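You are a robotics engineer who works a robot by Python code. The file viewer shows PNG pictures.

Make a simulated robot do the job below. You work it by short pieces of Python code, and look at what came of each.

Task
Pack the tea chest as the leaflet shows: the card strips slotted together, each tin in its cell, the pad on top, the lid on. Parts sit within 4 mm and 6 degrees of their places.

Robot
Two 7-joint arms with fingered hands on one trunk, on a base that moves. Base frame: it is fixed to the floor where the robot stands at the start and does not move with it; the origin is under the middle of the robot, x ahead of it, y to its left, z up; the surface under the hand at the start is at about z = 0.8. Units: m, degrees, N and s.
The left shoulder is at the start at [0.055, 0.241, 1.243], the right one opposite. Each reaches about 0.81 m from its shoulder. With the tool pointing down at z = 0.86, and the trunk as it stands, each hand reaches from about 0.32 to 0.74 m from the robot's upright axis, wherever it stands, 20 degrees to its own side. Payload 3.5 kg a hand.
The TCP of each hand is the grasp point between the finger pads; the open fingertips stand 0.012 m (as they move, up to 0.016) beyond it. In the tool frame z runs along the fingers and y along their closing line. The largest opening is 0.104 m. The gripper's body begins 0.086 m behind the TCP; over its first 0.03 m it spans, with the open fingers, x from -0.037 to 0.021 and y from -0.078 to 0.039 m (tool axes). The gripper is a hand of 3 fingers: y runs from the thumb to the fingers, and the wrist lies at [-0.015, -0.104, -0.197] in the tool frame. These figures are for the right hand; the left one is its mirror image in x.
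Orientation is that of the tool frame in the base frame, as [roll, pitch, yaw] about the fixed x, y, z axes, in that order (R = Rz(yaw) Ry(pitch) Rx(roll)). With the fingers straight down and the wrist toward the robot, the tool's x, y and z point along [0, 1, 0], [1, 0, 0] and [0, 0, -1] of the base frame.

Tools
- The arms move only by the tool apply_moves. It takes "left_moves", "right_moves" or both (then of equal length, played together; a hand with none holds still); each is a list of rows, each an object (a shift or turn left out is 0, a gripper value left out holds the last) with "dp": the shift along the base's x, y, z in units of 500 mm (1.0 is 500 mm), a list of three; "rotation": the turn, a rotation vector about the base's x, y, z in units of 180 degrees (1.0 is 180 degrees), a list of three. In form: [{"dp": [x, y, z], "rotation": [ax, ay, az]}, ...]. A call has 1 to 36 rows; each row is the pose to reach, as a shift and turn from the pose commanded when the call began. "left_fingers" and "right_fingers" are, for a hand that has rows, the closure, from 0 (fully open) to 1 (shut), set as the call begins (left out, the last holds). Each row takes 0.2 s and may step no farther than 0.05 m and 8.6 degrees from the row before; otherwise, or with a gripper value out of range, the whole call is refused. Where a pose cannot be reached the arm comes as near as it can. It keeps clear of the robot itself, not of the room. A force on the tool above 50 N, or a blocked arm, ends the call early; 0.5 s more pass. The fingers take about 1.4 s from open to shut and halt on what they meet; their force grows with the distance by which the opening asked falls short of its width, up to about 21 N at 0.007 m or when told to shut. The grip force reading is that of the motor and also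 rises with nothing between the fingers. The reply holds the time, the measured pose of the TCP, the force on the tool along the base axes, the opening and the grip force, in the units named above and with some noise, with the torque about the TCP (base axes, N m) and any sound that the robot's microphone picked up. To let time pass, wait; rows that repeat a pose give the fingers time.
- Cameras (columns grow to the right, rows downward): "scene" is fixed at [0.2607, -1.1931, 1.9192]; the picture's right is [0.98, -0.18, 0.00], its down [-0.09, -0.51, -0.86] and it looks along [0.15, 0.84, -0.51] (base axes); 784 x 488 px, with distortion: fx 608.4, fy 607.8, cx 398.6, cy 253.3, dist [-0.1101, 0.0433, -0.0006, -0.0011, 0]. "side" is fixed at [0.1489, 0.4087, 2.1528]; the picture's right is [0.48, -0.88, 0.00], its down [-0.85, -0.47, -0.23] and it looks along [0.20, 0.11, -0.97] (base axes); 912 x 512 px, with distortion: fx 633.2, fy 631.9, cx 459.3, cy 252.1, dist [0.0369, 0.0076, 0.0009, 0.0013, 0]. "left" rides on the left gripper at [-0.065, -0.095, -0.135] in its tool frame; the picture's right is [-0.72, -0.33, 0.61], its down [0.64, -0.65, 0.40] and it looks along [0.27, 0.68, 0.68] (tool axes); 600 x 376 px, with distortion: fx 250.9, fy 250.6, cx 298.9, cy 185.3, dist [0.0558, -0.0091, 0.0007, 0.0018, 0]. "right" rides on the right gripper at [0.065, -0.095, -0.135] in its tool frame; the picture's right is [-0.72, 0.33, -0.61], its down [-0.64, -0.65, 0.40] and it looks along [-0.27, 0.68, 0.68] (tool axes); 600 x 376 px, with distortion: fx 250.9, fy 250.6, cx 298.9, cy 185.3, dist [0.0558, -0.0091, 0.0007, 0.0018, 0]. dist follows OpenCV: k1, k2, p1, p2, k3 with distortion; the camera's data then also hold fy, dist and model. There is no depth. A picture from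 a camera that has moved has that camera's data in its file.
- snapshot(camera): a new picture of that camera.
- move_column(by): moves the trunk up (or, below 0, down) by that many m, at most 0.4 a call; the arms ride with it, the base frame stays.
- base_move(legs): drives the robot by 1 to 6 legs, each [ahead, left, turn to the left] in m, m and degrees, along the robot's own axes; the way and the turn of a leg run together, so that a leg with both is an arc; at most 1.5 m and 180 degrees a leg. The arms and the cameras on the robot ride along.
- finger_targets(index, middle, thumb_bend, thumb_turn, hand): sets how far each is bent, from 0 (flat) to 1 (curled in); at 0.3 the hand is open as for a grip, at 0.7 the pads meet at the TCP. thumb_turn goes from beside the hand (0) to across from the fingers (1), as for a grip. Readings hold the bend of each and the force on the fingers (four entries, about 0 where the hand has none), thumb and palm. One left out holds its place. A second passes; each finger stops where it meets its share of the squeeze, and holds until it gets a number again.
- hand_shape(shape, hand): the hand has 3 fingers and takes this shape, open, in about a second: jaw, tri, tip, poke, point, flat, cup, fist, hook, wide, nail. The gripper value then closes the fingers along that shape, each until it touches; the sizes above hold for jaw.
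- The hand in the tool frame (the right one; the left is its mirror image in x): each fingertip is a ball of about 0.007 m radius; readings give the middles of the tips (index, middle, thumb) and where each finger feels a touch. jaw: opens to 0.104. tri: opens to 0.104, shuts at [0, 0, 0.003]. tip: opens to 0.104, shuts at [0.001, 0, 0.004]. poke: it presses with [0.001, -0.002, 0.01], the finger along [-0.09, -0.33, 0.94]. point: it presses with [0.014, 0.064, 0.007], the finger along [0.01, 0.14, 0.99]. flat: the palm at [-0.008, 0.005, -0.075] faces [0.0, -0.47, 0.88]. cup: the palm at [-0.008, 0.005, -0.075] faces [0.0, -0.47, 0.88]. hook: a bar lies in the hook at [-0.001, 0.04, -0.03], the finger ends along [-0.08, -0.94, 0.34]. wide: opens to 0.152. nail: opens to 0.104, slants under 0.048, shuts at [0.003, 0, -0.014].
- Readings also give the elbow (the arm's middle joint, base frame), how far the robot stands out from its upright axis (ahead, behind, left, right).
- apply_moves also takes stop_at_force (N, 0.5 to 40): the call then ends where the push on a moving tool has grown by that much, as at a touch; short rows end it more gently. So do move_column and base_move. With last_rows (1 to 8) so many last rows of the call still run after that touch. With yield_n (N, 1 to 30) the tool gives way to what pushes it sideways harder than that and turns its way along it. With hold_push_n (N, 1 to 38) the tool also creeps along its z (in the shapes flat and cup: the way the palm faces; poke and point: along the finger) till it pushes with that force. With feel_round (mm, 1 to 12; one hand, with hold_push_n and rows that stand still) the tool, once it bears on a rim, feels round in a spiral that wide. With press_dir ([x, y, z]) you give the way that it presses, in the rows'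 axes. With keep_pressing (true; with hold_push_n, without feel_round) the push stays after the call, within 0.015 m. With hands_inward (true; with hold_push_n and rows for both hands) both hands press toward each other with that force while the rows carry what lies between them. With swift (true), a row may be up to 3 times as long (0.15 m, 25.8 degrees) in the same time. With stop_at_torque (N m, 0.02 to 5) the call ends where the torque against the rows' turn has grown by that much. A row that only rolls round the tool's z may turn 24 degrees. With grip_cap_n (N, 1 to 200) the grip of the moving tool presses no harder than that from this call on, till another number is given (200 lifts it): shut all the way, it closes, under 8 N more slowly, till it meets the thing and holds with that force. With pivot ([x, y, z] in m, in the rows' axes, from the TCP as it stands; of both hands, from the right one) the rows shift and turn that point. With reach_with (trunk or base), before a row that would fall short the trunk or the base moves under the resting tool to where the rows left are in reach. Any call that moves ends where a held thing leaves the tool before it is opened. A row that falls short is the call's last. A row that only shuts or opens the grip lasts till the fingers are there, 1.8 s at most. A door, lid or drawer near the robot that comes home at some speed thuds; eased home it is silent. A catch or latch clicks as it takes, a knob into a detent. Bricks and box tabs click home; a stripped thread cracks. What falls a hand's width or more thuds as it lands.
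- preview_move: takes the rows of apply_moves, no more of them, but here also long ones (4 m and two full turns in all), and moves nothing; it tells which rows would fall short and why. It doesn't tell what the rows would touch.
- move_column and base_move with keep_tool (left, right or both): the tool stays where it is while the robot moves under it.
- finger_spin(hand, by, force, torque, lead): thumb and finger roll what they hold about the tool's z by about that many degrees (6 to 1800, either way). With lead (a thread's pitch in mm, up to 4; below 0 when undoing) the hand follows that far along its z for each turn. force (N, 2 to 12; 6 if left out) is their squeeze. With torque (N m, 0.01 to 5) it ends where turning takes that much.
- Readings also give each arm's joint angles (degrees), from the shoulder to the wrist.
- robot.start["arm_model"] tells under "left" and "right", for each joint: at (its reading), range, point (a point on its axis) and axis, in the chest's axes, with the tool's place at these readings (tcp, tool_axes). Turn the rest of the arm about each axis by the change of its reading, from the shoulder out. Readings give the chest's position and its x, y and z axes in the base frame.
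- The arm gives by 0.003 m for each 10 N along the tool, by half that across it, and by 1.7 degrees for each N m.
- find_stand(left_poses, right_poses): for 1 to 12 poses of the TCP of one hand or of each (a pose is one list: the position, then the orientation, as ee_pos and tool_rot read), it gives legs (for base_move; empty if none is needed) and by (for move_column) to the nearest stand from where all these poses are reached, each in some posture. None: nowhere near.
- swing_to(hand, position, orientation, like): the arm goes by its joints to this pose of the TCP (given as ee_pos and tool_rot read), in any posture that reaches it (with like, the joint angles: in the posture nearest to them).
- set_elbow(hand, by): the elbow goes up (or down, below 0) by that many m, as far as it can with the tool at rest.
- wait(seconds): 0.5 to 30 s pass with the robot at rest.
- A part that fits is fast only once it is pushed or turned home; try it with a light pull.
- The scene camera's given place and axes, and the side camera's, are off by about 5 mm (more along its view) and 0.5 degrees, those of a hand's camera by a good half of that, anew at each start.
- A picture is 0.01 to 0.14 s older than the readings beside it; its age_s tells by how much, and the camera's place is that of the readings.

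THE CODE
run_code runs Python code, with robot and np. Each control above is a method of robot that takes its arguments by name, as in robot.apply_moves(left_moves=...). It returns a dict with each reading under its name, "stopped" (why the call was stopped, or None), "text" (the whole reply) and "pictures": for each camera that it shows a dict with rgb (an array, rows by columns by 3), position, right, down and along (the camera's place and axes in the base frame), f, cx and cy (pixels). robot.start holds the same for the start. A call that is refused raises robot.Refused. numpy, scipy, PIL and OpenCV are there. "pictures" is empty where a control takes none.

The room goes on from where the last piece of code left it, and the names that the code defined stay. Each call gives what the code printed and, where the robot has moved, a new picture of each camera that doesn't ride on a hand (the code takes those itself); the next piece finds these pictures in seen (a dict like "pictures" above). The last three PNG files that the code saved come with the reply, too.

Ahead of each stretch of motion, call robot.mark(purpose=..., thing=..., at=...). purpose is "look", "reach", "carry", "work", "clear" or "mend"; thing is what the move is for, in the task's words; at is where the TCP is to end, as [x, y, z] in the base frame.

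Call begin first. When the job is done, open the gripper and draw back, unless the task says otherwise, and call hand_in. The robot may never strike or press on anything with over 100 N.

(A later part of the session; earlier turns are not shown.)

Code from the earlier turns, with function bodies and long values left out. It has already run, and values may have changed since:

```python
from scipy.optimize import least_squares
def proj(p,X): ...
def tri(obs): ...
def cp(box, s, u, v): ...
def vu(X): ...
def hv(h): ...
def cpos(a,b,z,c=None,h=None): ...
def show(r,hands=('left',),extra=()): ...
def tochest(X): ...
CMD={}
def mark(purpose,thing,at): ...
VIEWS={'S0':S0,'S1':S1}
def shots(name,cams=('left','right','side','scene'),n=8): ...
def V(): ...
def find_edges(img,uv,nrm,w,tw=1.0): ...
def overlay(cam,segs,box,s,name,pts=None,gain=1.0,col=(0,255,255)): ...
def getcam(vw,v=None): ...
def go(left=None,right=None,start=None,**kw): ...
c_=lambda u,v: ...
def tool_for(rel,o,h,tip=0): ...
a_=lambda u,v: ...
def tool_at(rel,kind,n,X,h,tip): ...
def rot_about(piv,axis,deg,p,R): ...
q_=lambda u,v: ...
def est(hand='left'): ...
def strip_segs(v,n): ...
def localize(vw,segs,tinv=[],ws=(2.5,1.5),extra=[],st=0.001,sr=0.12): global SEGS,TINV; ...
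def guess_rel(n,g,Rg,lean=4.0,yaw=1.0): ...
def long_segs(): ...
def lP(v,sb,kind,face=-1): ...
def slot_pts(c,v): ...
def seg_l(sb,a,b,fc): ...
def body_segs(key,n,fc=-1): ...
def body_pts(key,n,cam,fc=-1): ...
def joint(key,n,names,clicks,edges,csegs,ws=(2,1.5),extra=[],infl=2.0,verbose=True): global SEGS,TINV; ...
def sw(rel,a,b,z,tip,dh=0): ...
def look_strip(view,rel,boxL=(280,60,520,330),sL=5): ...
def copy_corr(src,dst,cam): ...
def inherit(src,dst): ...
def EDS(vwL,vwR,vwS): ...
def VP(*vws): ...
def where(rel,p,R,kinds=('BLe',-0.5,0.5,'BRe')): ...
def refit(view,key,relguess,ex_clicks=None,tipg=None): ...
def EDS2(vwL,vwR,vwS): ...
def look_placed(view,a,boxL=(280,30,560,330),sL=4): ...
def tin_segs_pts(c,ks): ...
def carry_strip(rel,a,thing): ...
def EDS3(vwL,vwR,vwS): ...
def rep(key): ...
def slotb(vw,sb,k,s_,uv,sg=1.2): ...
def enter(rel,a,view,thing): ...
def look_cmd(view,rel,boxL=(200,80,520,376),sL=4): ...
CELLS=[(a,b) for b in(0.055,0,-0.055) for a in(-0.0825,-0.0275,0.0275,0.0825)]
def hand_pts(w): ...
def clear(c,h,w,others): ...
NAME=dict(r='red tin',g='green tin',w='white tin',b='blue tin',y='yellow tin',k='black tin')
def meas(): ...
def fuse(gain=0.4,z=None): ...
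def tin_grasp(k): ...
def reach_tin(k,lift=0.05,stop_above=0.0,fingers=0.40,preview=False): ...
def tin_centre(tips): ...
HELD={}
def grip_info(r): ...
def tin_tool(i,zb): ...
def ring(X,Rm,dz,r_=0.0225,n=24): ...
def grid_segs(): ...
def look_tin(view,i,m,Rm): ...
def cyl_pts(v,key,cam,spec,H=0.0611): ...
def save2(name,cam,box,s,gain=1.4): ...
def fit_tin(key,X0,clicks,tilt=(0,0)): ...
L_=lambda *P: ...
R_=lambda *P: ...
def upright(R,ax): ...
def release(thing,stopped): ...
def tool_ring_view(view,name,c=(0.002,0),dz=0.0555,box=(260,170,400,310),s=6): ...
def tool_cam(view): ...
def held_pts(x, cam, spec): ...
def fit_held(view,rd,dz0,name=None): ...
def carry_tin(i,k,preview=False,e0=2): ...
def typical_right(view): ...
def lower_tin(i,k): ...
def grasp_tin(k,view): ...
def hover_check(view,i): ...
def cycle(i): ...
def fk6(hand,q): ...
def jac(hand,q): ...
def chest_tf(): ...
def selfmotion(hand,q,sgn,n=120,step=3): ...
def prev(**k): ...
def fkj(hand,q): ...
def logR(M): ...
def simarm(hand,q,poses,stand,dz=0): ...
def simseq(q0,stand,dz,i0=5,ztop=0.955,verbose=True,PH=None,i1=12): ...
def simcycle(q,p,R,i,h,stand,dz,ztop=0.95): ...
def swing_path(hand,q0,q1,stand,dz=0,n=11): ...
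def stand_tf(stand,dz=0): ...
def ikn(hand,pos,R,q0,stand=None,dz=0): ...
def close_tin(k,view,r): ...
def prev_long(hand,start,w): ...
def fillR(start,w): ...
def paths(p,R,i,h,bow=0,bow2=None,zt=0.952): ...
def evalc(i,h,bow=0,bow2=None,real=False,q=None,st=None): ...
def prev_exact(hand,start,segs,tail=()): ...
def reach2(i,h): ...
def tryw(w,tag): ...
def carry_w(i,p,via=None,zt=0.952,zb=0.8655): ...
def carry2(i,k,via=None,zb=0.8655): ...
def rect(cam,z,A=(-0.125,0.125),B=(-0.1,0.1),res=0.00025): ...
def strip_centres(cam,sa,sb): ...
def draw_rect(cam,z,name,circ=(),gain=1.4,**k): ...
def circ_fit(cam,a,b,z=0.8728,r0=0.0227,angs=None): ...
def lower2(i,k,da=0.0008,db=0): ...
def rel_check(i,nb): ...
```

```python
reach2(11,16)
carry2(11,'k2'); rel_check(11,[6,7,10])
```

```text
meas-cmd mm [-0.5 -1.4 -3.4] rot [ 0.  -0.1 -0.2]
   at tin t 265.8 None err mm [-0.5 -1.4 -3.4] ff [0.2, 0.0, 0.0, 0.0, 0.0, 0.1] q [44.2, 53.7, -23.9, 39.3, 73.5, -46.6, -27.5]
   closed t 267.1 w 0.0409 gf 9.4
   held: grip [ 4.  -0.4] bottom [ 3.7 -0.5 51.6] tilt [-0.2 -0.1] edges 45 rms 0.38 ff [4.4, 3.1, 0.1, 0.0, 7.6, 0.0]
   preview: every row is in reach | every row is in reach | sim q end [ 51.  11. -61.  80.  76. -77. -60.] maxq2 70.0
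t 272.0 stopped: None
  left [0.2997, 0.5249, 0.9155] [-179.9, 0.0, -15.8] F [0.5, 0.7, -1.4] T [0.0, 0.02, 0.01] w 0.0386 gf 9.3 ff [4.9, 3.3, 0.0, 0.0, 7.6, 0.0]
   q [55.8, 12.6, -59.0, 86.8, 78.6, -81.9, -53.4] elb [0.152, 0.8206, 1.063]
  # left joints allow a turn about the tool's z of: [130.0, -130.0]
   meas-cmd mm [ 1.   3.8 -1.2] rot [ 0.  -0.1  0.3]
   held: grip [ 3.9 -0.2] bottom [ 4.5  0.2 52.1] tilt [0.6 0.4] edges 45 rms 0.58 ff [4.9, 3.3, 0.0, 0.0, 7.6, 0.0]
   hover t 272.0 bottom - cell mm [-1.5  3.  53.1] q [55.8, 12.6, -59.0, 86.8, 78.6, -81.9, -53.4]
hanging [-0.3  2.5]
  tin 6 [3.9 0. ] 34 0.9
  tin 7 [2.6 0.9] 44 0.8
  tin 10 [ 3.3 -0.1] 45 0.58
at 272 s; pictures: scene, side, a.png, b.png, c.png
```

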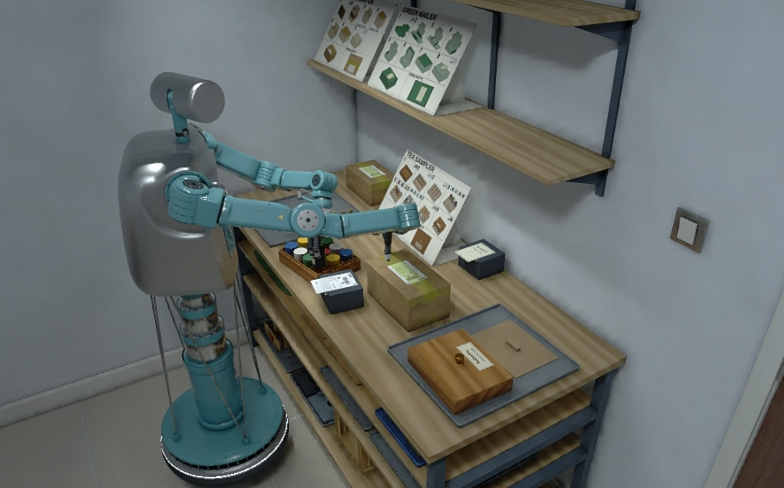

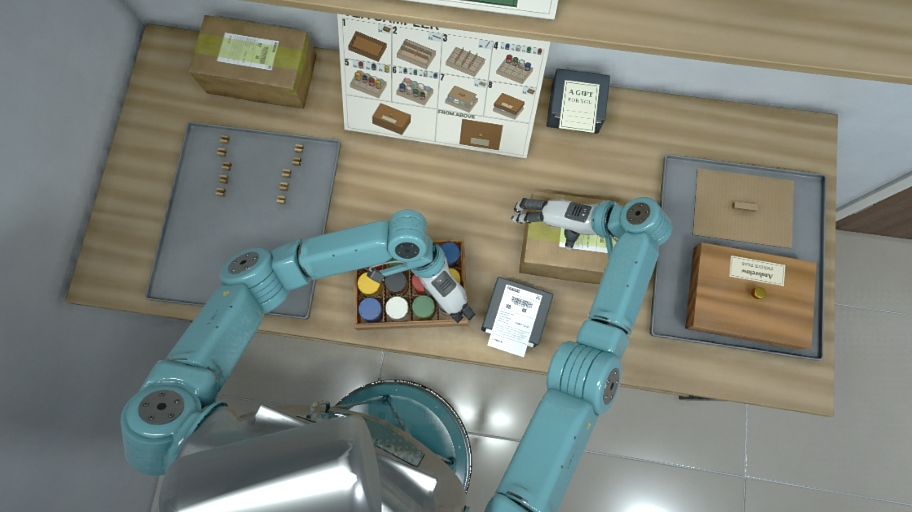

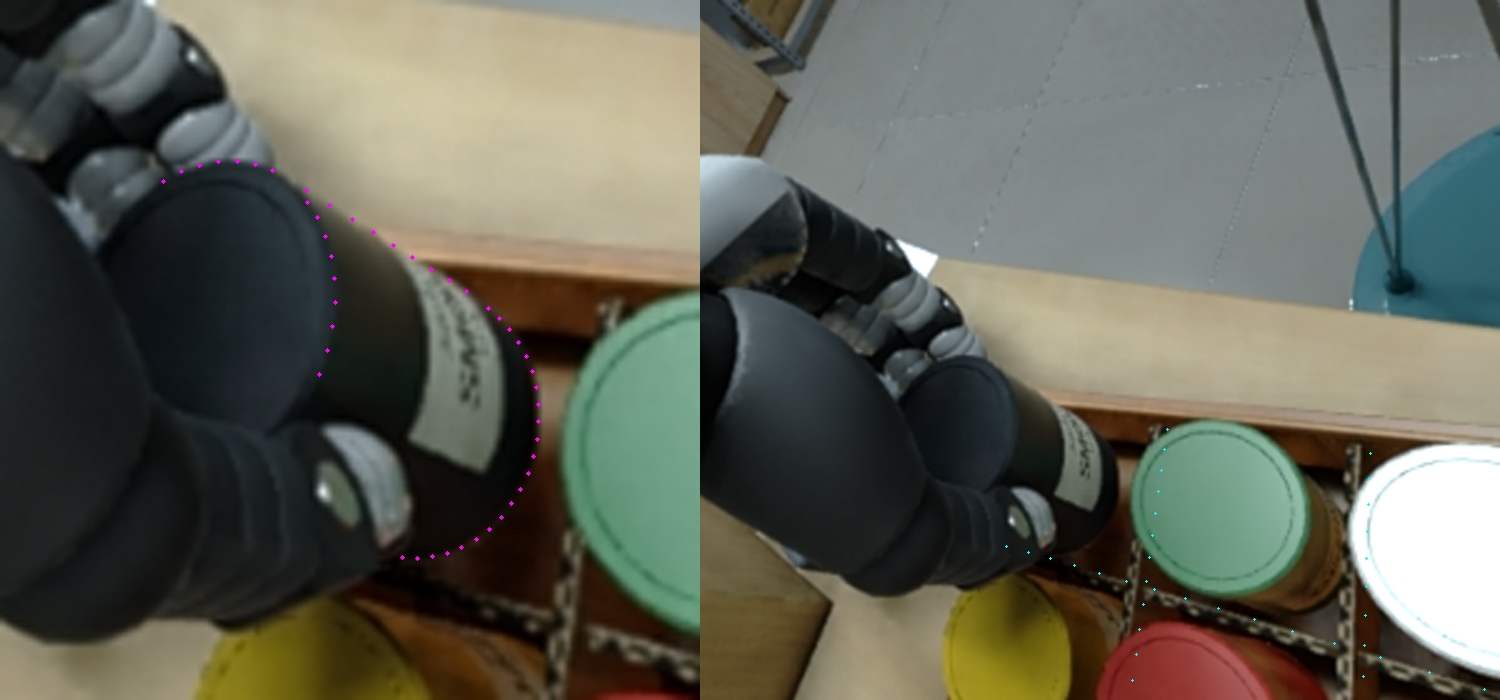

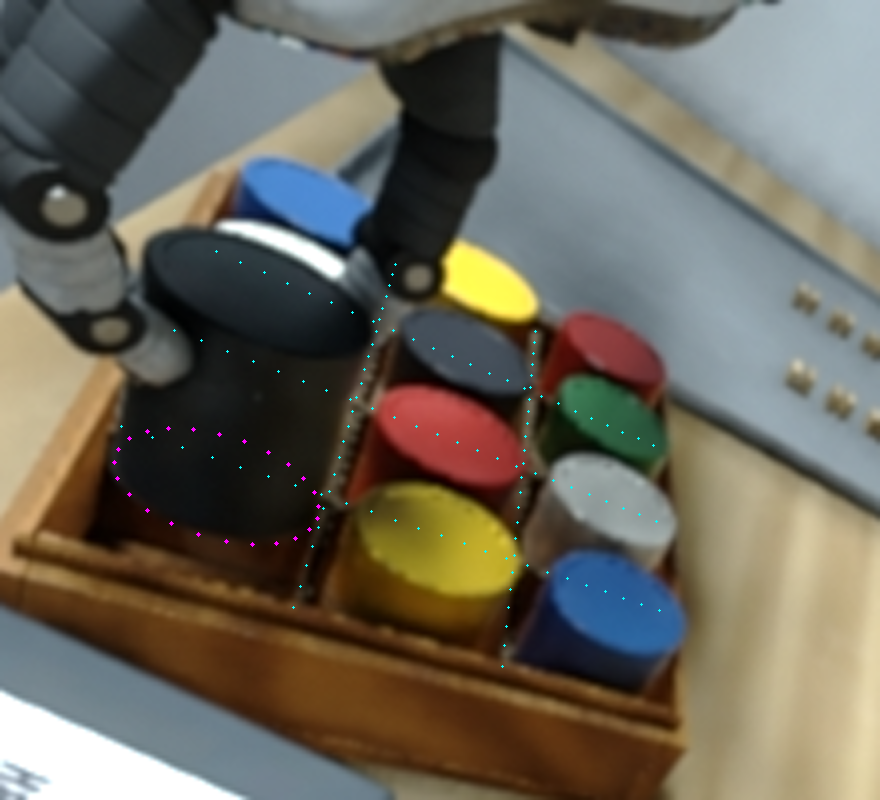

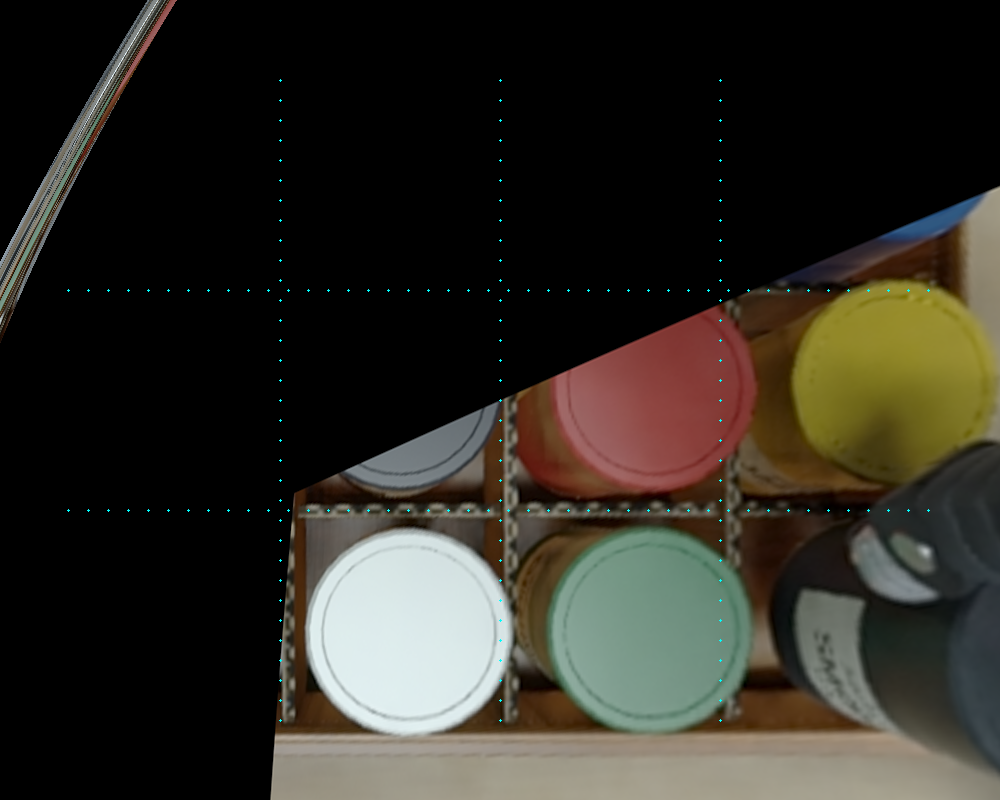

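```python
i=11; p,R=CMD['left']; bot=HELD['bot']; a,b=CELLS[i]; a+=0.0012; zb=(p+R@bot)[2]
w=[(cpos(a,b,0.8585)-R@bot,R),(cpos(a,b,0.8117+0.002)-R@bot,R)]; pk=dict(step=0.006,astep=2.5,blend=0.002,e0=1,e1=1)
print(prev(left=w,start={'left':(p,R)},pk=pk),w[-1][0])
mark('carry',NAME['k'],w[-1][0])
r=go(left=w,start={'left':(p,R)},pk=pk,stop_at_force=2.5); show(r)
m,Rm=meas(); print(((tochest(m+Rm@bot)-np.r_[CELLS[i],0.8117])*1000).round(1)); print([tochest(m+Rm@np.array(t)).round(4) for t in r['left_fingertips']]); print(r['left_touch'])
shots('L11',('right',),n=4); typical_right('L11'); overlay(getcam(('L11','right')),[],(60,40,240,200),5,'b.png',gain=1.6)
```

```text
10 rows every row is in reach [0.2993 0.5217 0.8658]
t 274.5 stopped: None
  left [0.2995, 0.5198, 0.8681] [-179.9, 0.0, -15.8] F [0.3, -0.1, -0.4] T [0.0, 0.01, -0.03] w 0.0387 gf 8.6 ff [5.1, 3.1, 0.1, 0.0, 7.7, 0.0]
   q [52.1, 11.3, -60.9, 81.1, 76.2, -77.5, -59.0] elb [0.1426, 0.8125, 1.0512]
  # left joints allow a turn about the tool's z of: [120.0, -130.0]
[2.  0.4 4.5]
[array([ 0.0941, -0.0801,  0.864 ]), array([ 0.1073, -0.0703,  0.8642]), array([ 0.0612, -0.0371,  0.8652])]
[[-0.0041, 0.0213, 0.0036], [0.0099, 0.0223, 0.0046], [0.0007, -0.0217, 0.0028]]
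at 275 s; pictures: scene, side, b.png
```

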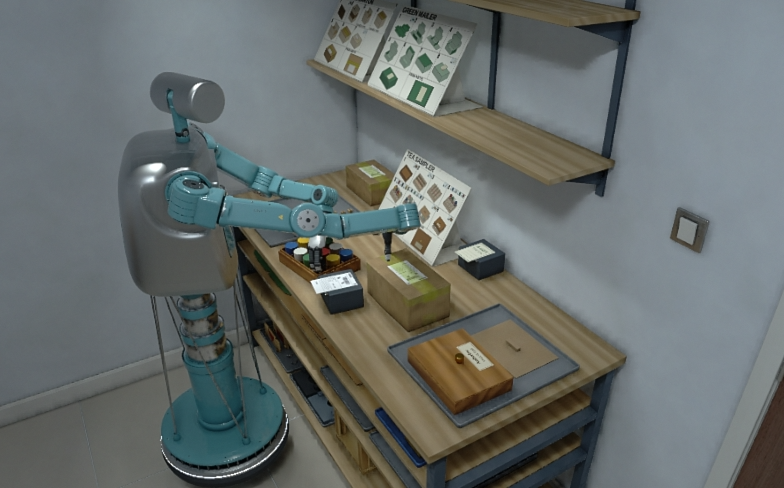

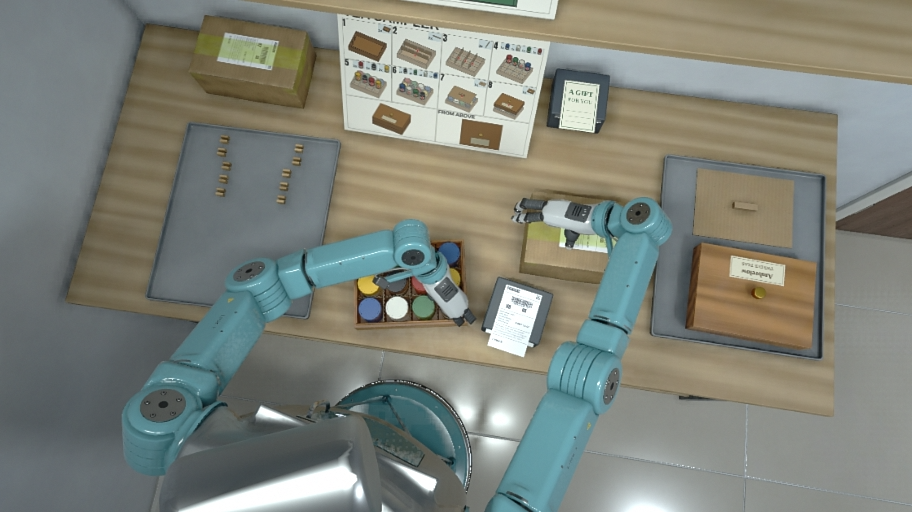

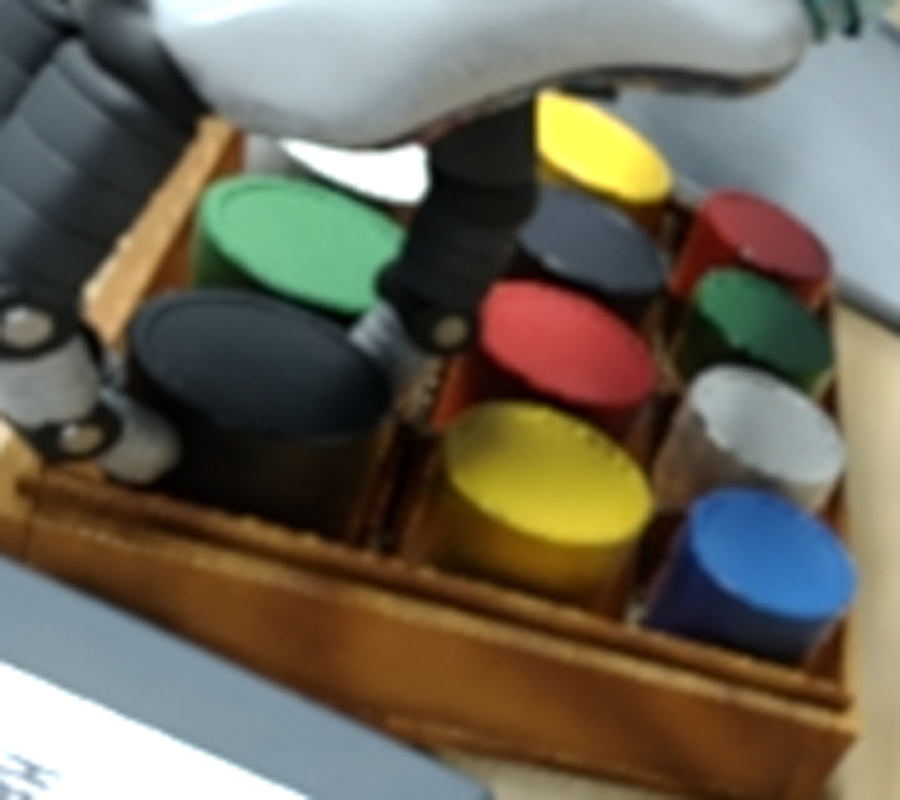

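```python
r=release(NAME['k'],False); print([l for l in r['text'].split('\n') if 'sound' in l.lower() or 'thud' in l.lower()])
shots('F0',('left','right','side','scene'),n=12); typical_right('F0')
overlay(getcam(('F0','right')),[],(60,40,240,200),5,'c.png',gain=1.6)
overlay(getcam(('F0','side')),[],(640,140,850,370),5,'a.png',gain=1.2)
overlay(getcam(('F0','scene')),[],(380,290,590,440),6,'b.png',gain=1.3)
print({k:round(v,4) for k,v in V().items() if k.startswith(('side','scene','right','left','l'))})
```

```text
released; meas-cmd [ 0.8 -0.6  2.5] F [-0.2, -0.8, 0.4] w 0.0592 t 275.9
[]
{'side_tx': -0.0016, 'side_rx': -0.3848, 'side_ty': -0.0013, 'side_ry': -0.0998, 'side_tz': -0.0001, 'side_rz': -0.1526, 'scene_tx': -0.0026, 'scene_rx': 0.004, 'scene_ty': -0.0017, 'scene_ry': 0.0224, 'scene_tz': -0.0023, 'scene_rz': 0.3963, 'left_tx': -0.0028, 'left_rx': -0.6538, 'left_ty': -0.0009, 'left_ry': 0.0545, 'left_tz': -0.0001, 'left_rz': -0.2567, 'right_tx': 0.0021, 'right_rx': -0.3646, 'right_ty': 0.0006, 'right_ry': -0.3186, 'right_tz': -0.0001, 'right_rz': -0.082, 'lfBLx': 0.5484, 'lfBLy': 0.9356, 'lfBLz': 0.8053, 'lfBRx': 0.6885, 'lfBRy': 0.5392, 'lfBRz': 0.8052, 'lfTRx': 0.8295, 'lfTRy': 0.5898, 'lfTRz': 1.0647, 'lTLx': 0.6843, 'lTLy': 0.0617, 'lTLz': 0.8515, 'lTRx': 0.7195, 'lTRy': -0.044, 'lTRz': 0.8515, 'lBRx': 0.6761, 'lBRy': -0.0583, 'lBRz': 0.8515, 'lBLx': 0.6404, 'lBLy': 0.0465, 'lBLz': 0.8515}
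at 276 s; pictures: scene, side, c.png, a.png, b.png
```

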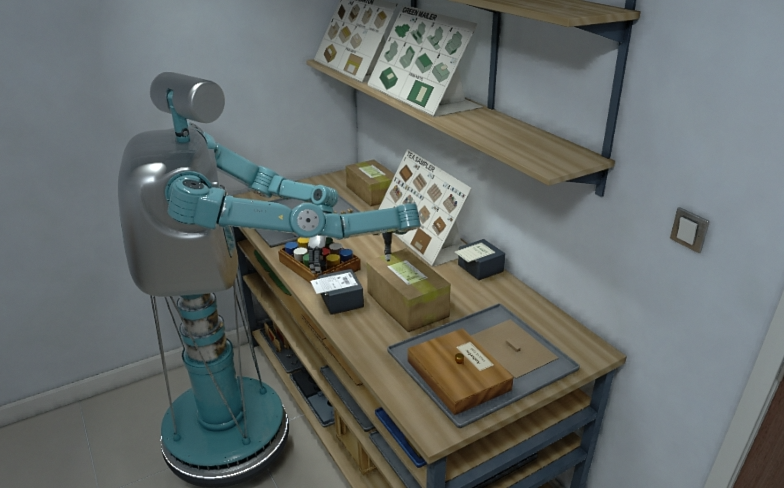

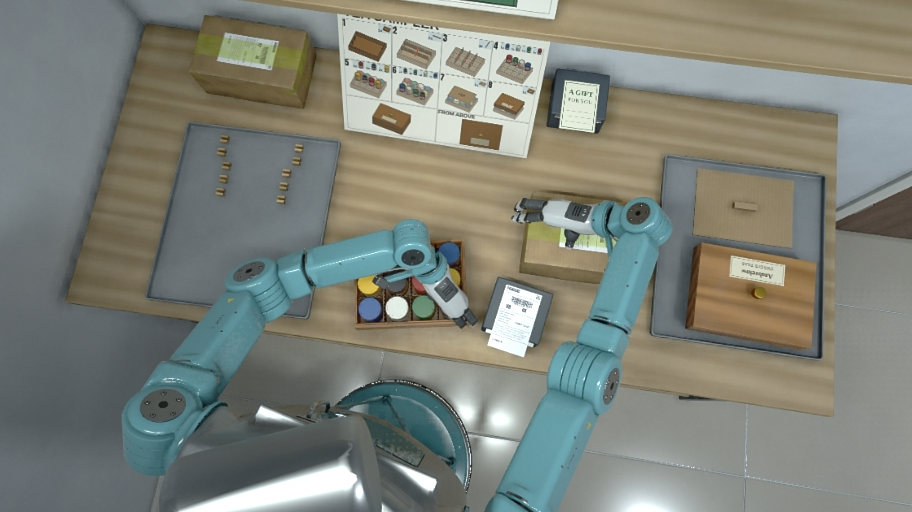

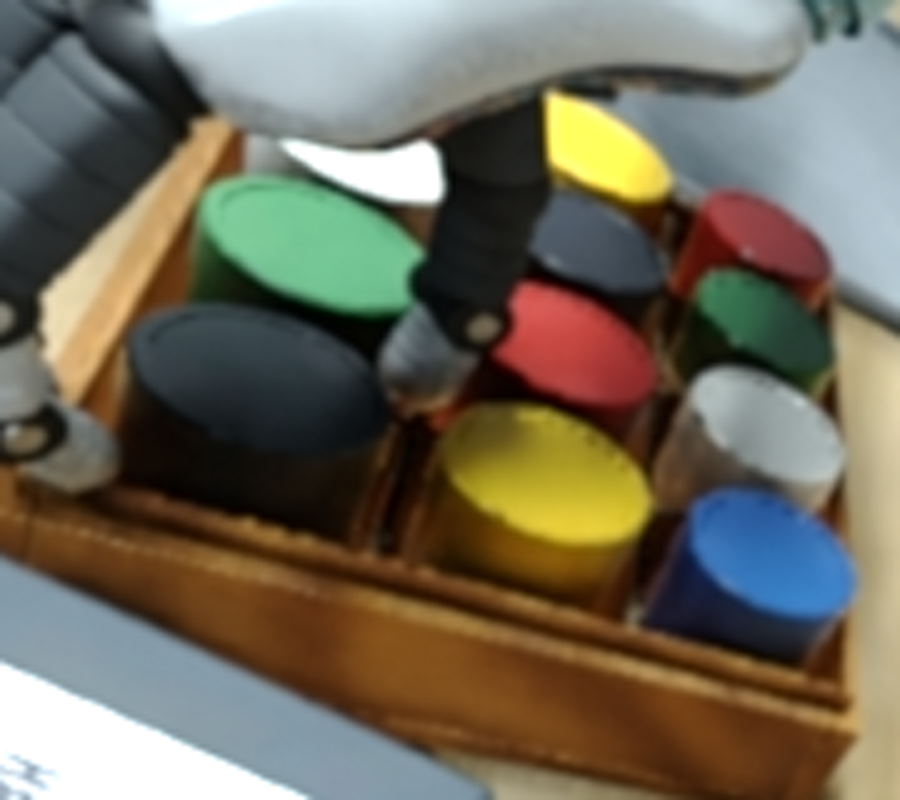

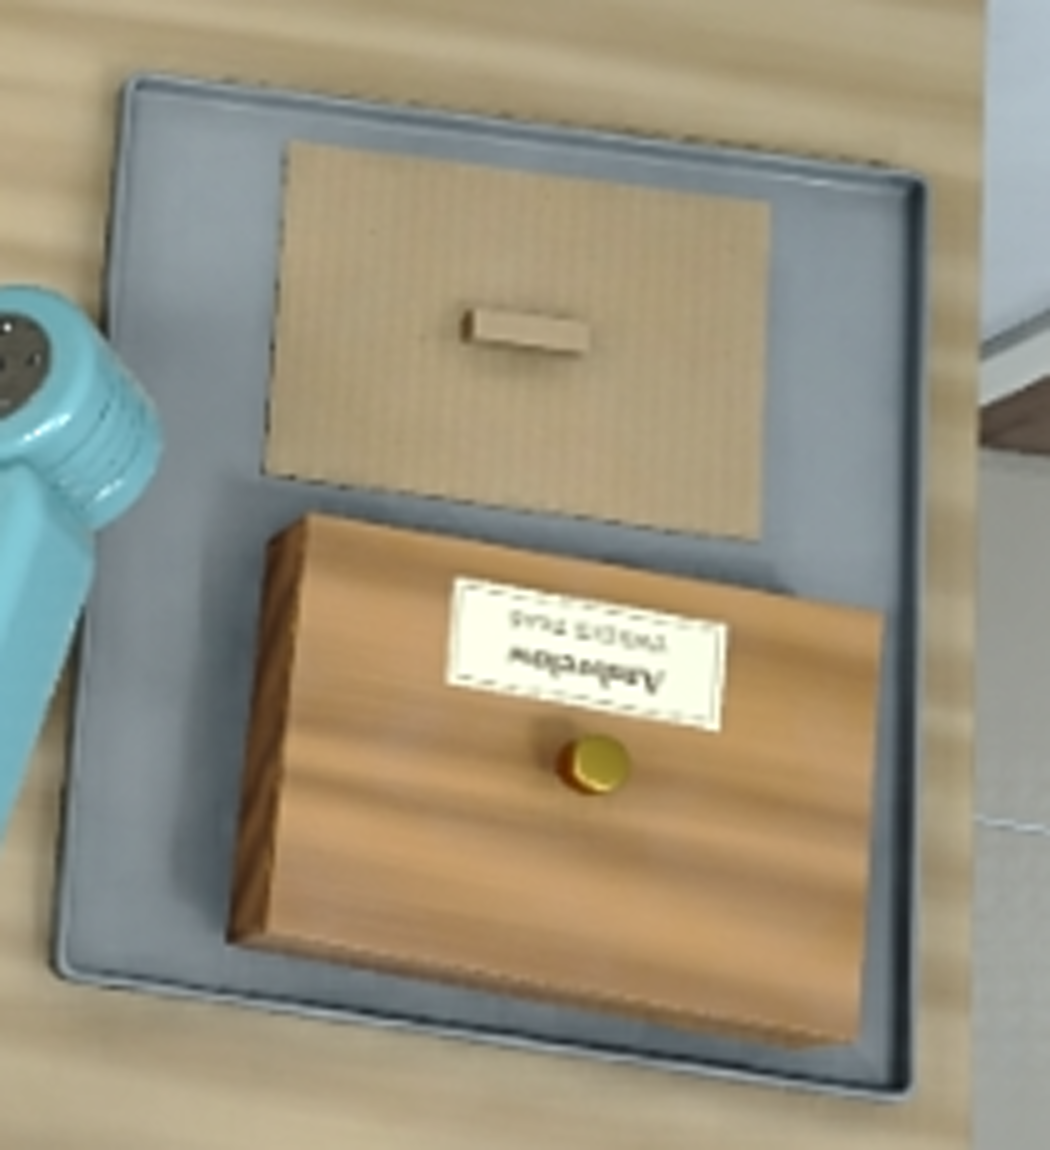

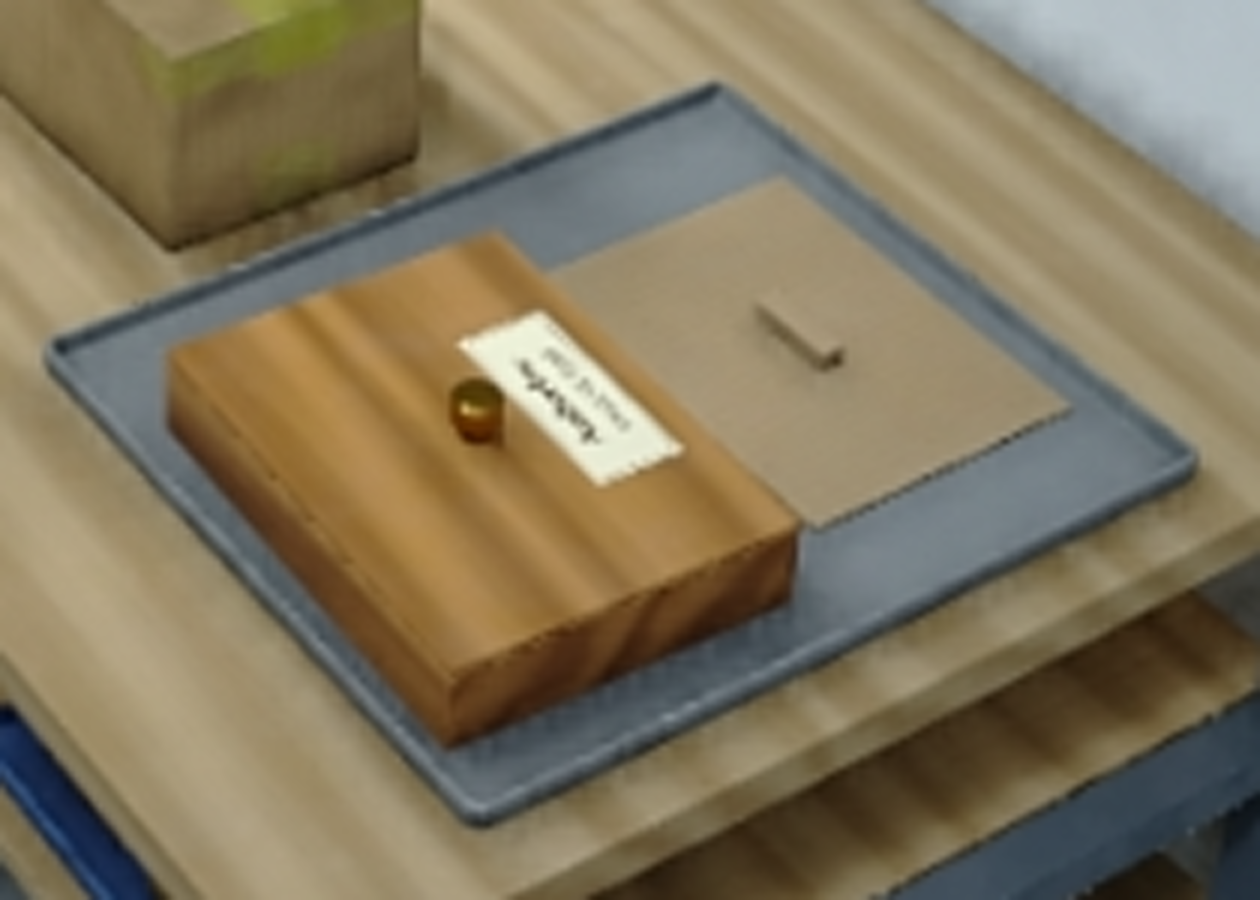

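```python
print(list(VIEWS))
cS=getcam(('F0','side')); cC=getcam(('F0','scene')); bS=(640,140,850,370); bC=(380,290,590,440)
pairs=dict(padFL=((290,141),(786,176)),padFR=((771,205),(1074,406)),padNR=((761,542),(818,528)),tabNL=((473,339),(757,304)),tabNR=((586,351),(828,352)),
 lFL=((307,513),(499,231)),lFR=((885,612),(801,520)),lNR=((860,1042),(455,682)),lNL=((266,932),(167,355)),lNLb=((228,941),(167,425)),knob=((603,762),(477,395)))
S0=VIEWS['S0']; print([k for k in S0])
for h,n in(('right','a.png'),('left','b.png')): overlay(getcam(('S0',h)),[],(0,0,600,376),2.2,n,gain=1.2)
```

```text
['S0', 'S1', 'S2', 'S3', 'S4', 'S5', 'S6', 'S7', 'S8', 'S9', 'S10', 'S11', 'S12', 'S13', 'S14', 'S15', 'S16', 'S17', 'S18', 'S19', 'S20', 'S21', 'S22', 'S23', 'S24', 'S25', 'S26', 'S27', 'S28', 'S29', 'S30', 'S31', 'S32', 'S33', 'S34', 'S35', 'S36', 'S37', 'S38', 'S39', 'S40', 'S41', 'S42', 'S43', 'S44', 'S45', 'S46', 'T1', 'T2', 'T3', 'T4', 'T5', 'T6', 'T7', 'T8', 'T9', 'T10', 'T11', 'G3', 'H3', 'G4', 'H4', 'H4b', 'P4', 'K1', 'G5', 'H5', 'G6', 'H6', 'G7', 'H7', 'G8', 'H8', 'G9', 'H9', 'G10', 'H10', 'G11', 'H11', 'L11', 'F0']
['scene', 'side', 'left', 'right', 'r']
at 276 s; pictures: a.png, b.png
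```

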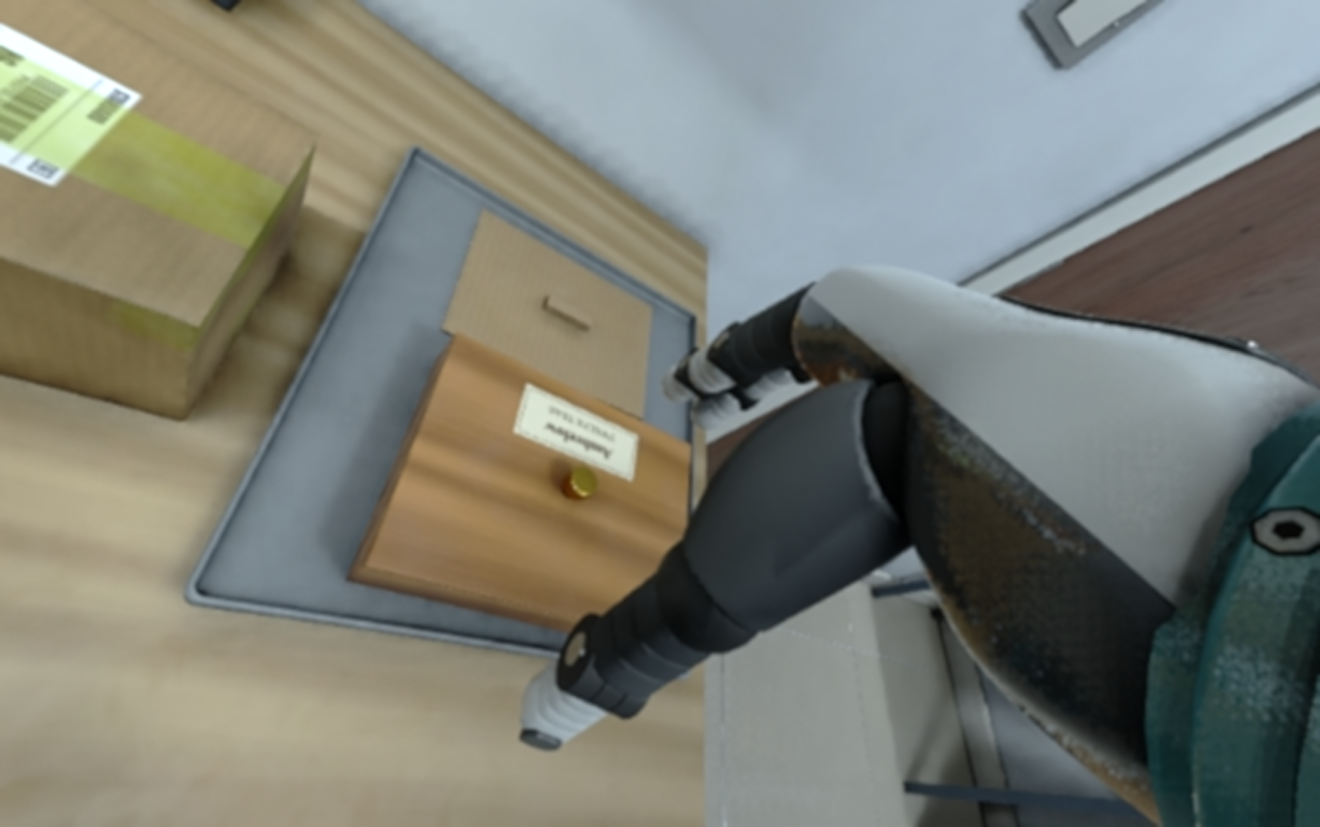

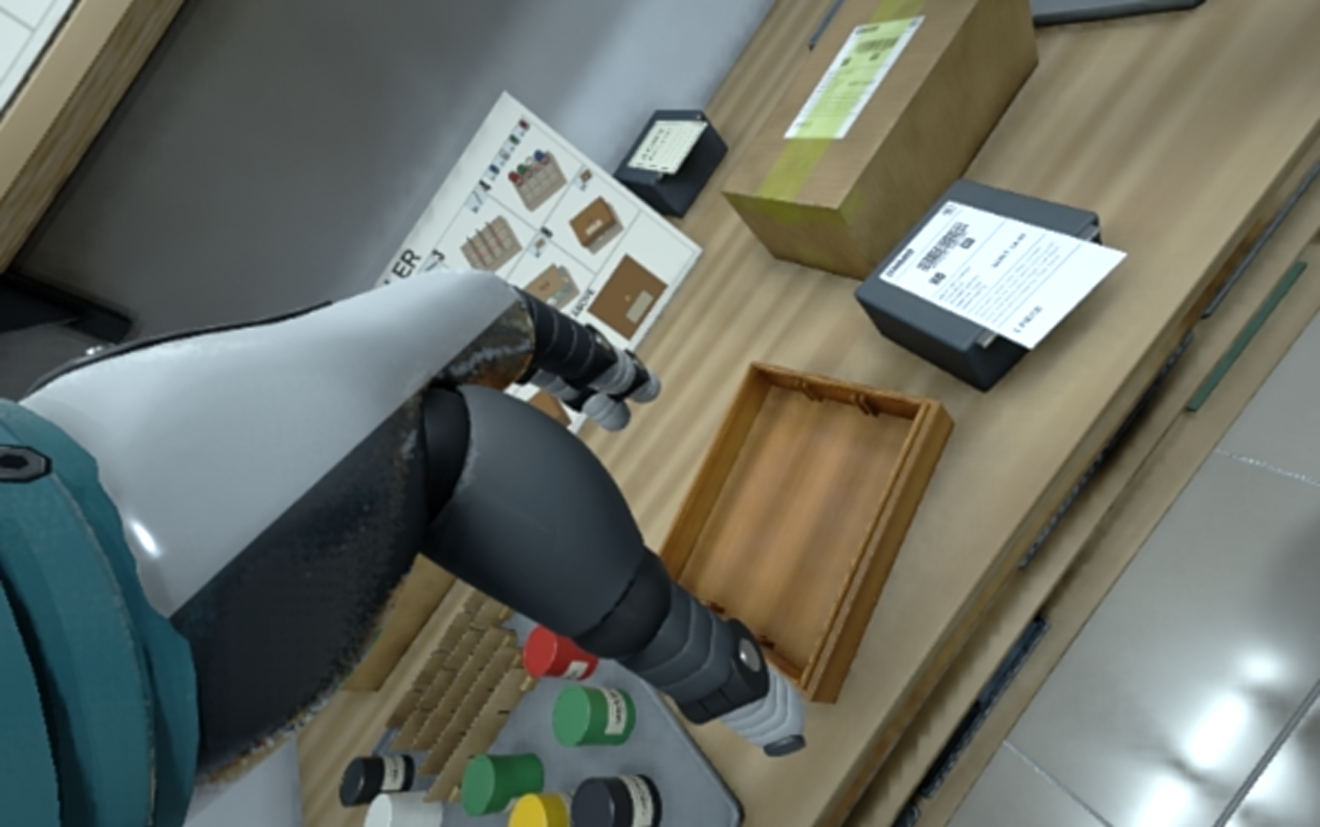

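```python
for k,(a,b) in pairs.items():
    X,res=tri([(cS,cp(bS,5,*a)),(cC,cp(bC,6,*b))]); print(k,X.round(4),vu(X).round(3),res)
cR=getcam(('S0','right')); bR=(190,80,330,220)
overlay(cR,[],bR,8,'a.png',gain=1.2)
overlay(cR,[],(150,140,330,300),6,'b.png',gain=1.2)
```

```text
padFL [0.8533 0.1933 0.806 ] [ 0.866 -0.122  0.806] [array([ 0.3, -0.4]), array([-0.3,  0.2])]
padFR [ 0.9265 -0.0029  0.8062] [ 0.865 -0.332  0.806] [array([ 0.2, -0.3]), array([-0.3,  0.1])]
padNR [ 0.7807 -0.058   0.8068] [ 0.709 -0.331  0.807] [array([ 0.1, -0.2]), array([-0.2,  0.1])]
tabNL [0.8014 0.0878 0.8158] [ 0.78  -0.202  0.816] [array([ 0.1, -0.1]), array([-0.1,  0. ])]
tabNR [0.82   0.0438 0.8182] [ 0.782 -0.25   0.818] [array([ 0.4, -0.6]), array([-0.5,  0.2])]
lFL [0.6817 0.1253 0.8493] [ 0.682 -0.125  0.849] [array([ 0.2, -0.3]), array([-0.3,  0.1])]
lFR [ 0.7551 -0.0974  0.8519] [ 0.671 -0.359  0.852] [array([-0.1,  0.1]), array([ 0.1, -0.1])]
lNR [ 0.5859 -0.1568  0.847 ] [ 0.492 -0.355  0.847] [array([-0.1,  0.2]), array([ 0.1, -0.1])]
lNL [0.5104 0.0673 0.8486] [ 0.501 -0.118  0.849] [array([-0.1,  0.1]), array([ 0.1, -0. ])]
lNLb [0.5108 0.0683 0.8059] [ 0.502 -0.118  0.806] [array([-0.1,  0.2]), array([ 0.2, -0.1])]
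knob [ 0.6324 -0.015   0.8738] [ 0.586 -0.239  0.874] [array([-0.1,  0.1]), array([ 0.1, -0.1])]
at 276 s; pictures: a.png, b.png
```

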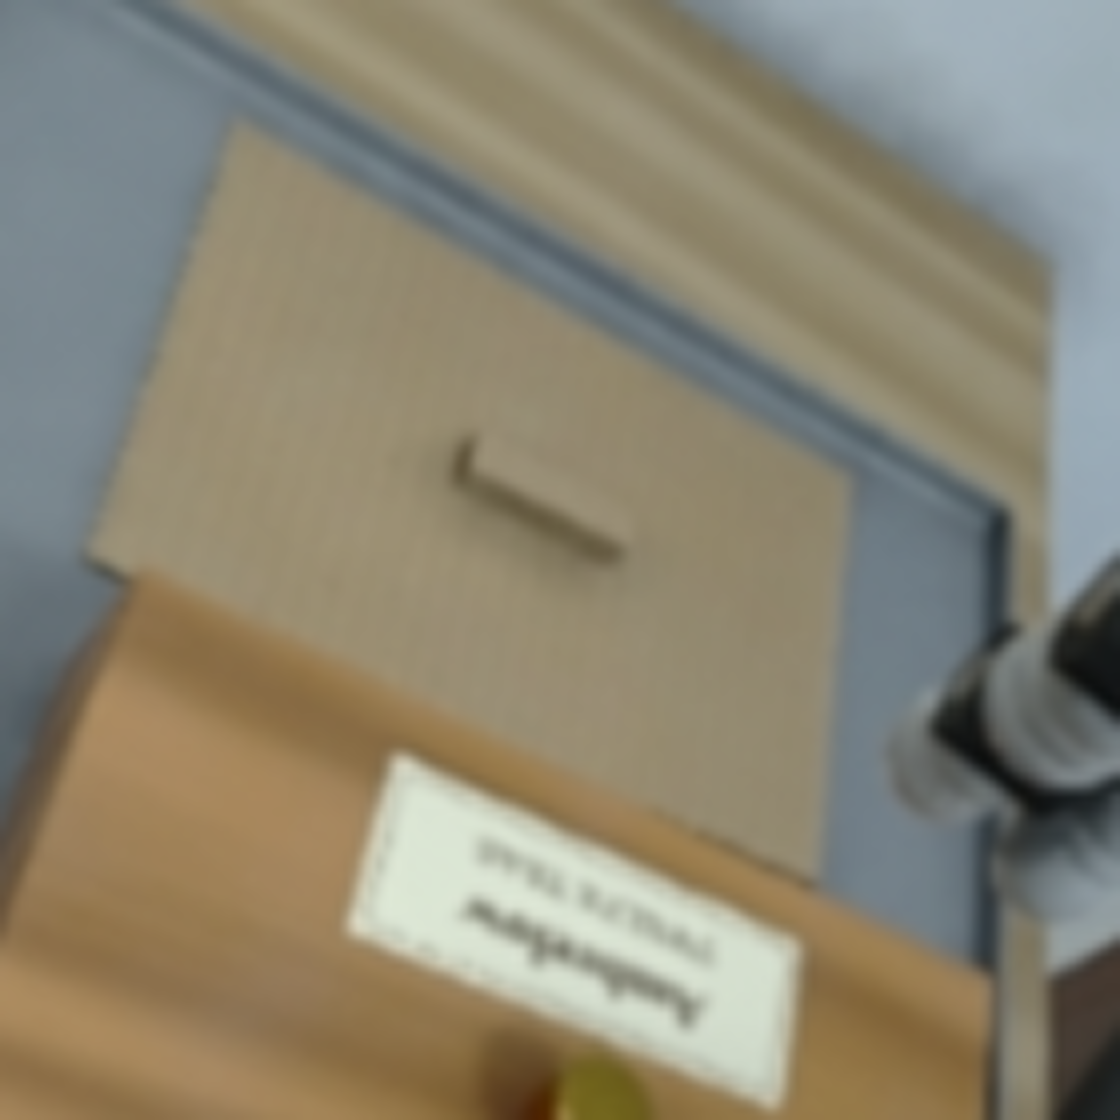

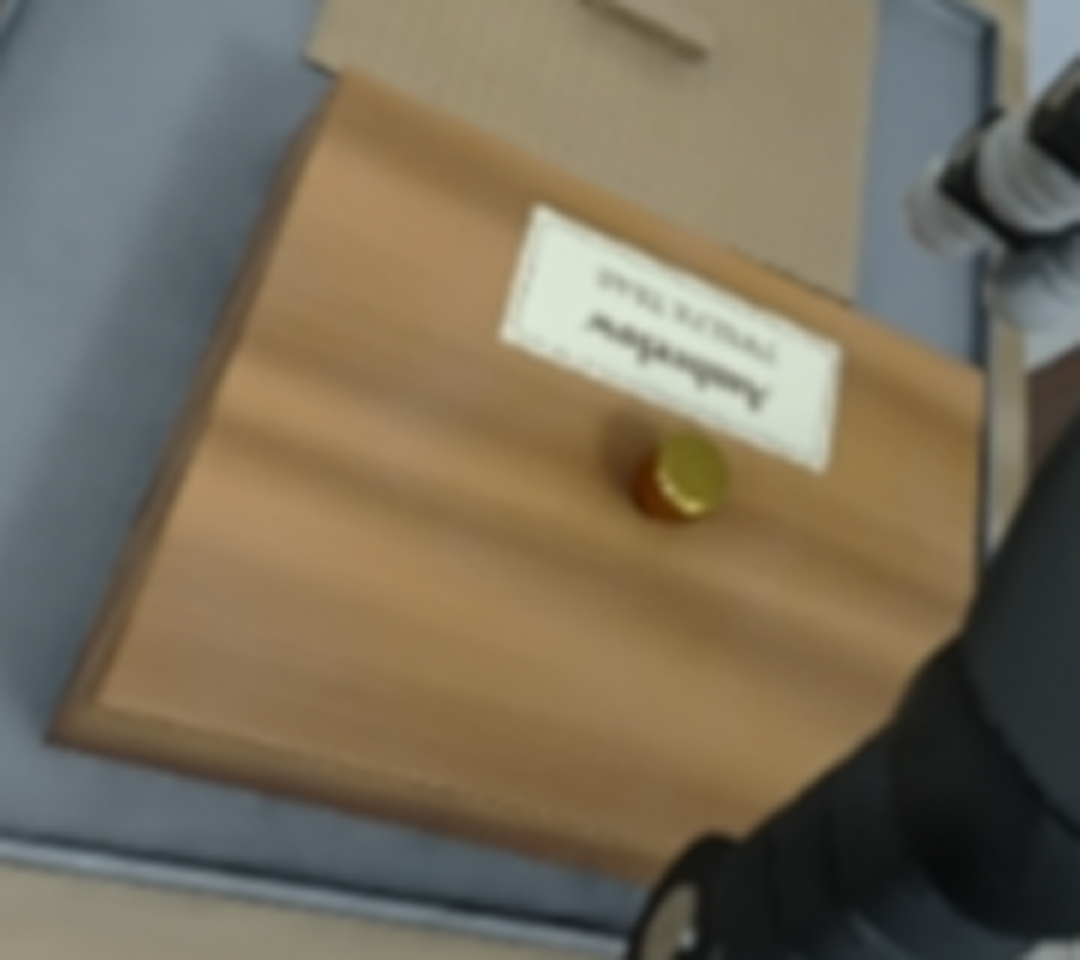

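```python
def boxpt(c,h,a,b,z): return np.array([c[0]+a*np.sin(np.radians(h))+b*np.cos(np.radians(h)),c[1]-a*np.cos(np.radians(h))+b*np.sin(np.radians(h)),z])
def boxedge(c,h,ha,hb,z,side,t0=0.06,t1=0.94,n=14):
    P={'F':((-ha,-hb),(ha,-hb)),'B':((-ha,hb),(ha,hb)),'L':((-ha,-hb),(-ha,hb)),'R':((ha,-hb),(ha,hb))}[side]
    A,B=boxpt(c,h,*P[0],z),boxpt(c,h,*P[1],z); return A+np.outer(np.linspace(t0,t1,n),B-A)
def efit(x0,curves,prior=None,ws=(3,2,1.5),sig=0.5,minmag=4,scale=None,verbose=True):
    """curves(x)-> list of (cam, Nx3 polyline)"""
    x=np.array(x0,float)
    for w in ws:
        obs=[]
        for cam,P in curves(x):
            uv=proj(cam,P); tg=np.gradient(uv,axis=0); tg/=np.linalg.norm(tg,axis=1,keepdims=True); nr=np.c_[-tg[:,1],tg[:,0]]
            off,mag,ok=find_edges(cam['rgbf'],uv,nr,w); H,Wd=cam['rgbf'].shape[:2]
            ok&=(mag>minmag)&(uv[:,0]>3)&(uv[:,0]<Wd-4)&(uv[:,1]>3)&(uv[:,1]<H-4); obs.append((uv+nr*off[:,None],nr,ok))
        res=lambda y:[((proj(cam,P)-q)*nr).sum(1)[ok] for (cam,P),(q,nr,ok) in zip(curves(y),obs)]
        f=lambda y:np.r_[np.concatenate(res(y))/sig,prior(y) if prior else []]
        r=least_squares(f,x,x_scale=scale if scale is not None else 'jac',loss='soft_l1'); x=r.x
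    if verbose: print('  res',[(round(float(np.median(e)),1),len(e)) if len(e) else None for e in res(x)])
    return x
def drawc(curves,cam,box,s,name,gain=1.2):
    pts=np.vstack([proj(c,P) for c,P in curves if c is cam]); return overlay(cam,[],box,s,name,gain=gain,pts=pts)
def lidc(x):
    c,h,ha,hb,zt,zb=x[:2],x[2],x[3],x[4],x[5],x[6]; E=lambda z,s,*a:boxedge(c,h,ha,hb,z,s,*a)
    return [(cS,E(zt,'B')),(cS,E(zt,'R')),(cS,E(zt,'L')),(cS,E(zb,'L')),(cS,E(zb,'F')),
            (cC,E(zt,'B')),(cC,E(zt,'L')),(cC,E(zt,'R')),(cC,E(zb,'R')),(cC,E(zb,'F')),(cC,E(zt,'F')),
            (cR,E(zb,'L',0.05,0.7)),(cR,E(zb,'F',0.05,0.55)),(cR,E(zt,'B',0.05,0.95))]
LID=efit([0.6333,-0.0154,18.5,0.1174,0.0895,0.851,0.806],lidc,scale=[1e-3,1e-3,0.3,1e-3,1e-3,1e-3,1e-3]); print(LID.round(4))
def padc(x):
    c,h,ha,hb,zt=x[:2],x[2],x[3],x[4],x[5]; E=lambda z,s,*a:boxedge(c,h,ha,hb,z,s,*a)
    return [(cS,E(zt,'B')),(cS,E(zt,'R')),(cS,E(zt,'L')),(cS,E(zt,'F')),(cC,E(zt,'B')),(cC,E(zt,'L',0.4,0.95)),(cC,E(zt,'R')),(cR,E(zt,'B')),(cR,E(zt,'L')),(cR,E(zt,'R'))]
PAD=efit([0.817,0.0677,20.5,0.105,0.078,0.808],padc,scale=[1e-3,1e-3,0.3,1e-3,1e-3,1e-3]); print(PAD.round(4))
def allc(x=None):
    out=lidc(LID)+padc(PAD)
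    for cam in(cS,cC,cR):
        out.append((cam,np.array([np.r_[LID[:2]+0.0115*hv(t)[:2],0.873] for t in range(0,360,20)])))
        for s_ in 'FBLR': out.append((cam,boxedge(PAD[:2],PAD[2],0.024,0.006,0.819,s_,0,1,6 if s_ in 'FB' else 2)))
    return out
A=allc(); drawc(A,cS,bS,5,'a.png'); drawc(A,cC,bC,6,'b.png'); drawc(A,cR,(150,85,330,300),5.5,'c.png');
```

```text
res [(0.1, 14), (0.0, 14), (-0.2, 14), (-0.1, 14), (0.1, 14), (0.0, 14), (0.1, 14), (-0.0, 14), (0.0, 14), (0.1, 14), (0.1, 8), (0.2, 14), (-0.1, 14), (-0.2, 14)]
[ 0.6325 -0.0144 18.6615  0.1176  0.0898  0.8508  0.8034]
  res [(0.0, 14), (-0.1, 14), (-0.2, 14), (-0.0, 14), (0.0, 14), (0.0, 14), (-0.0, 14), (-0.1, 14), (0.1, 14), (0.1, 14)]
[ 0.8163  0.0689 20.6855  0.1048  0.0777  0.8066]
at 276 s; pictures: a.png, b.png, c.png
```

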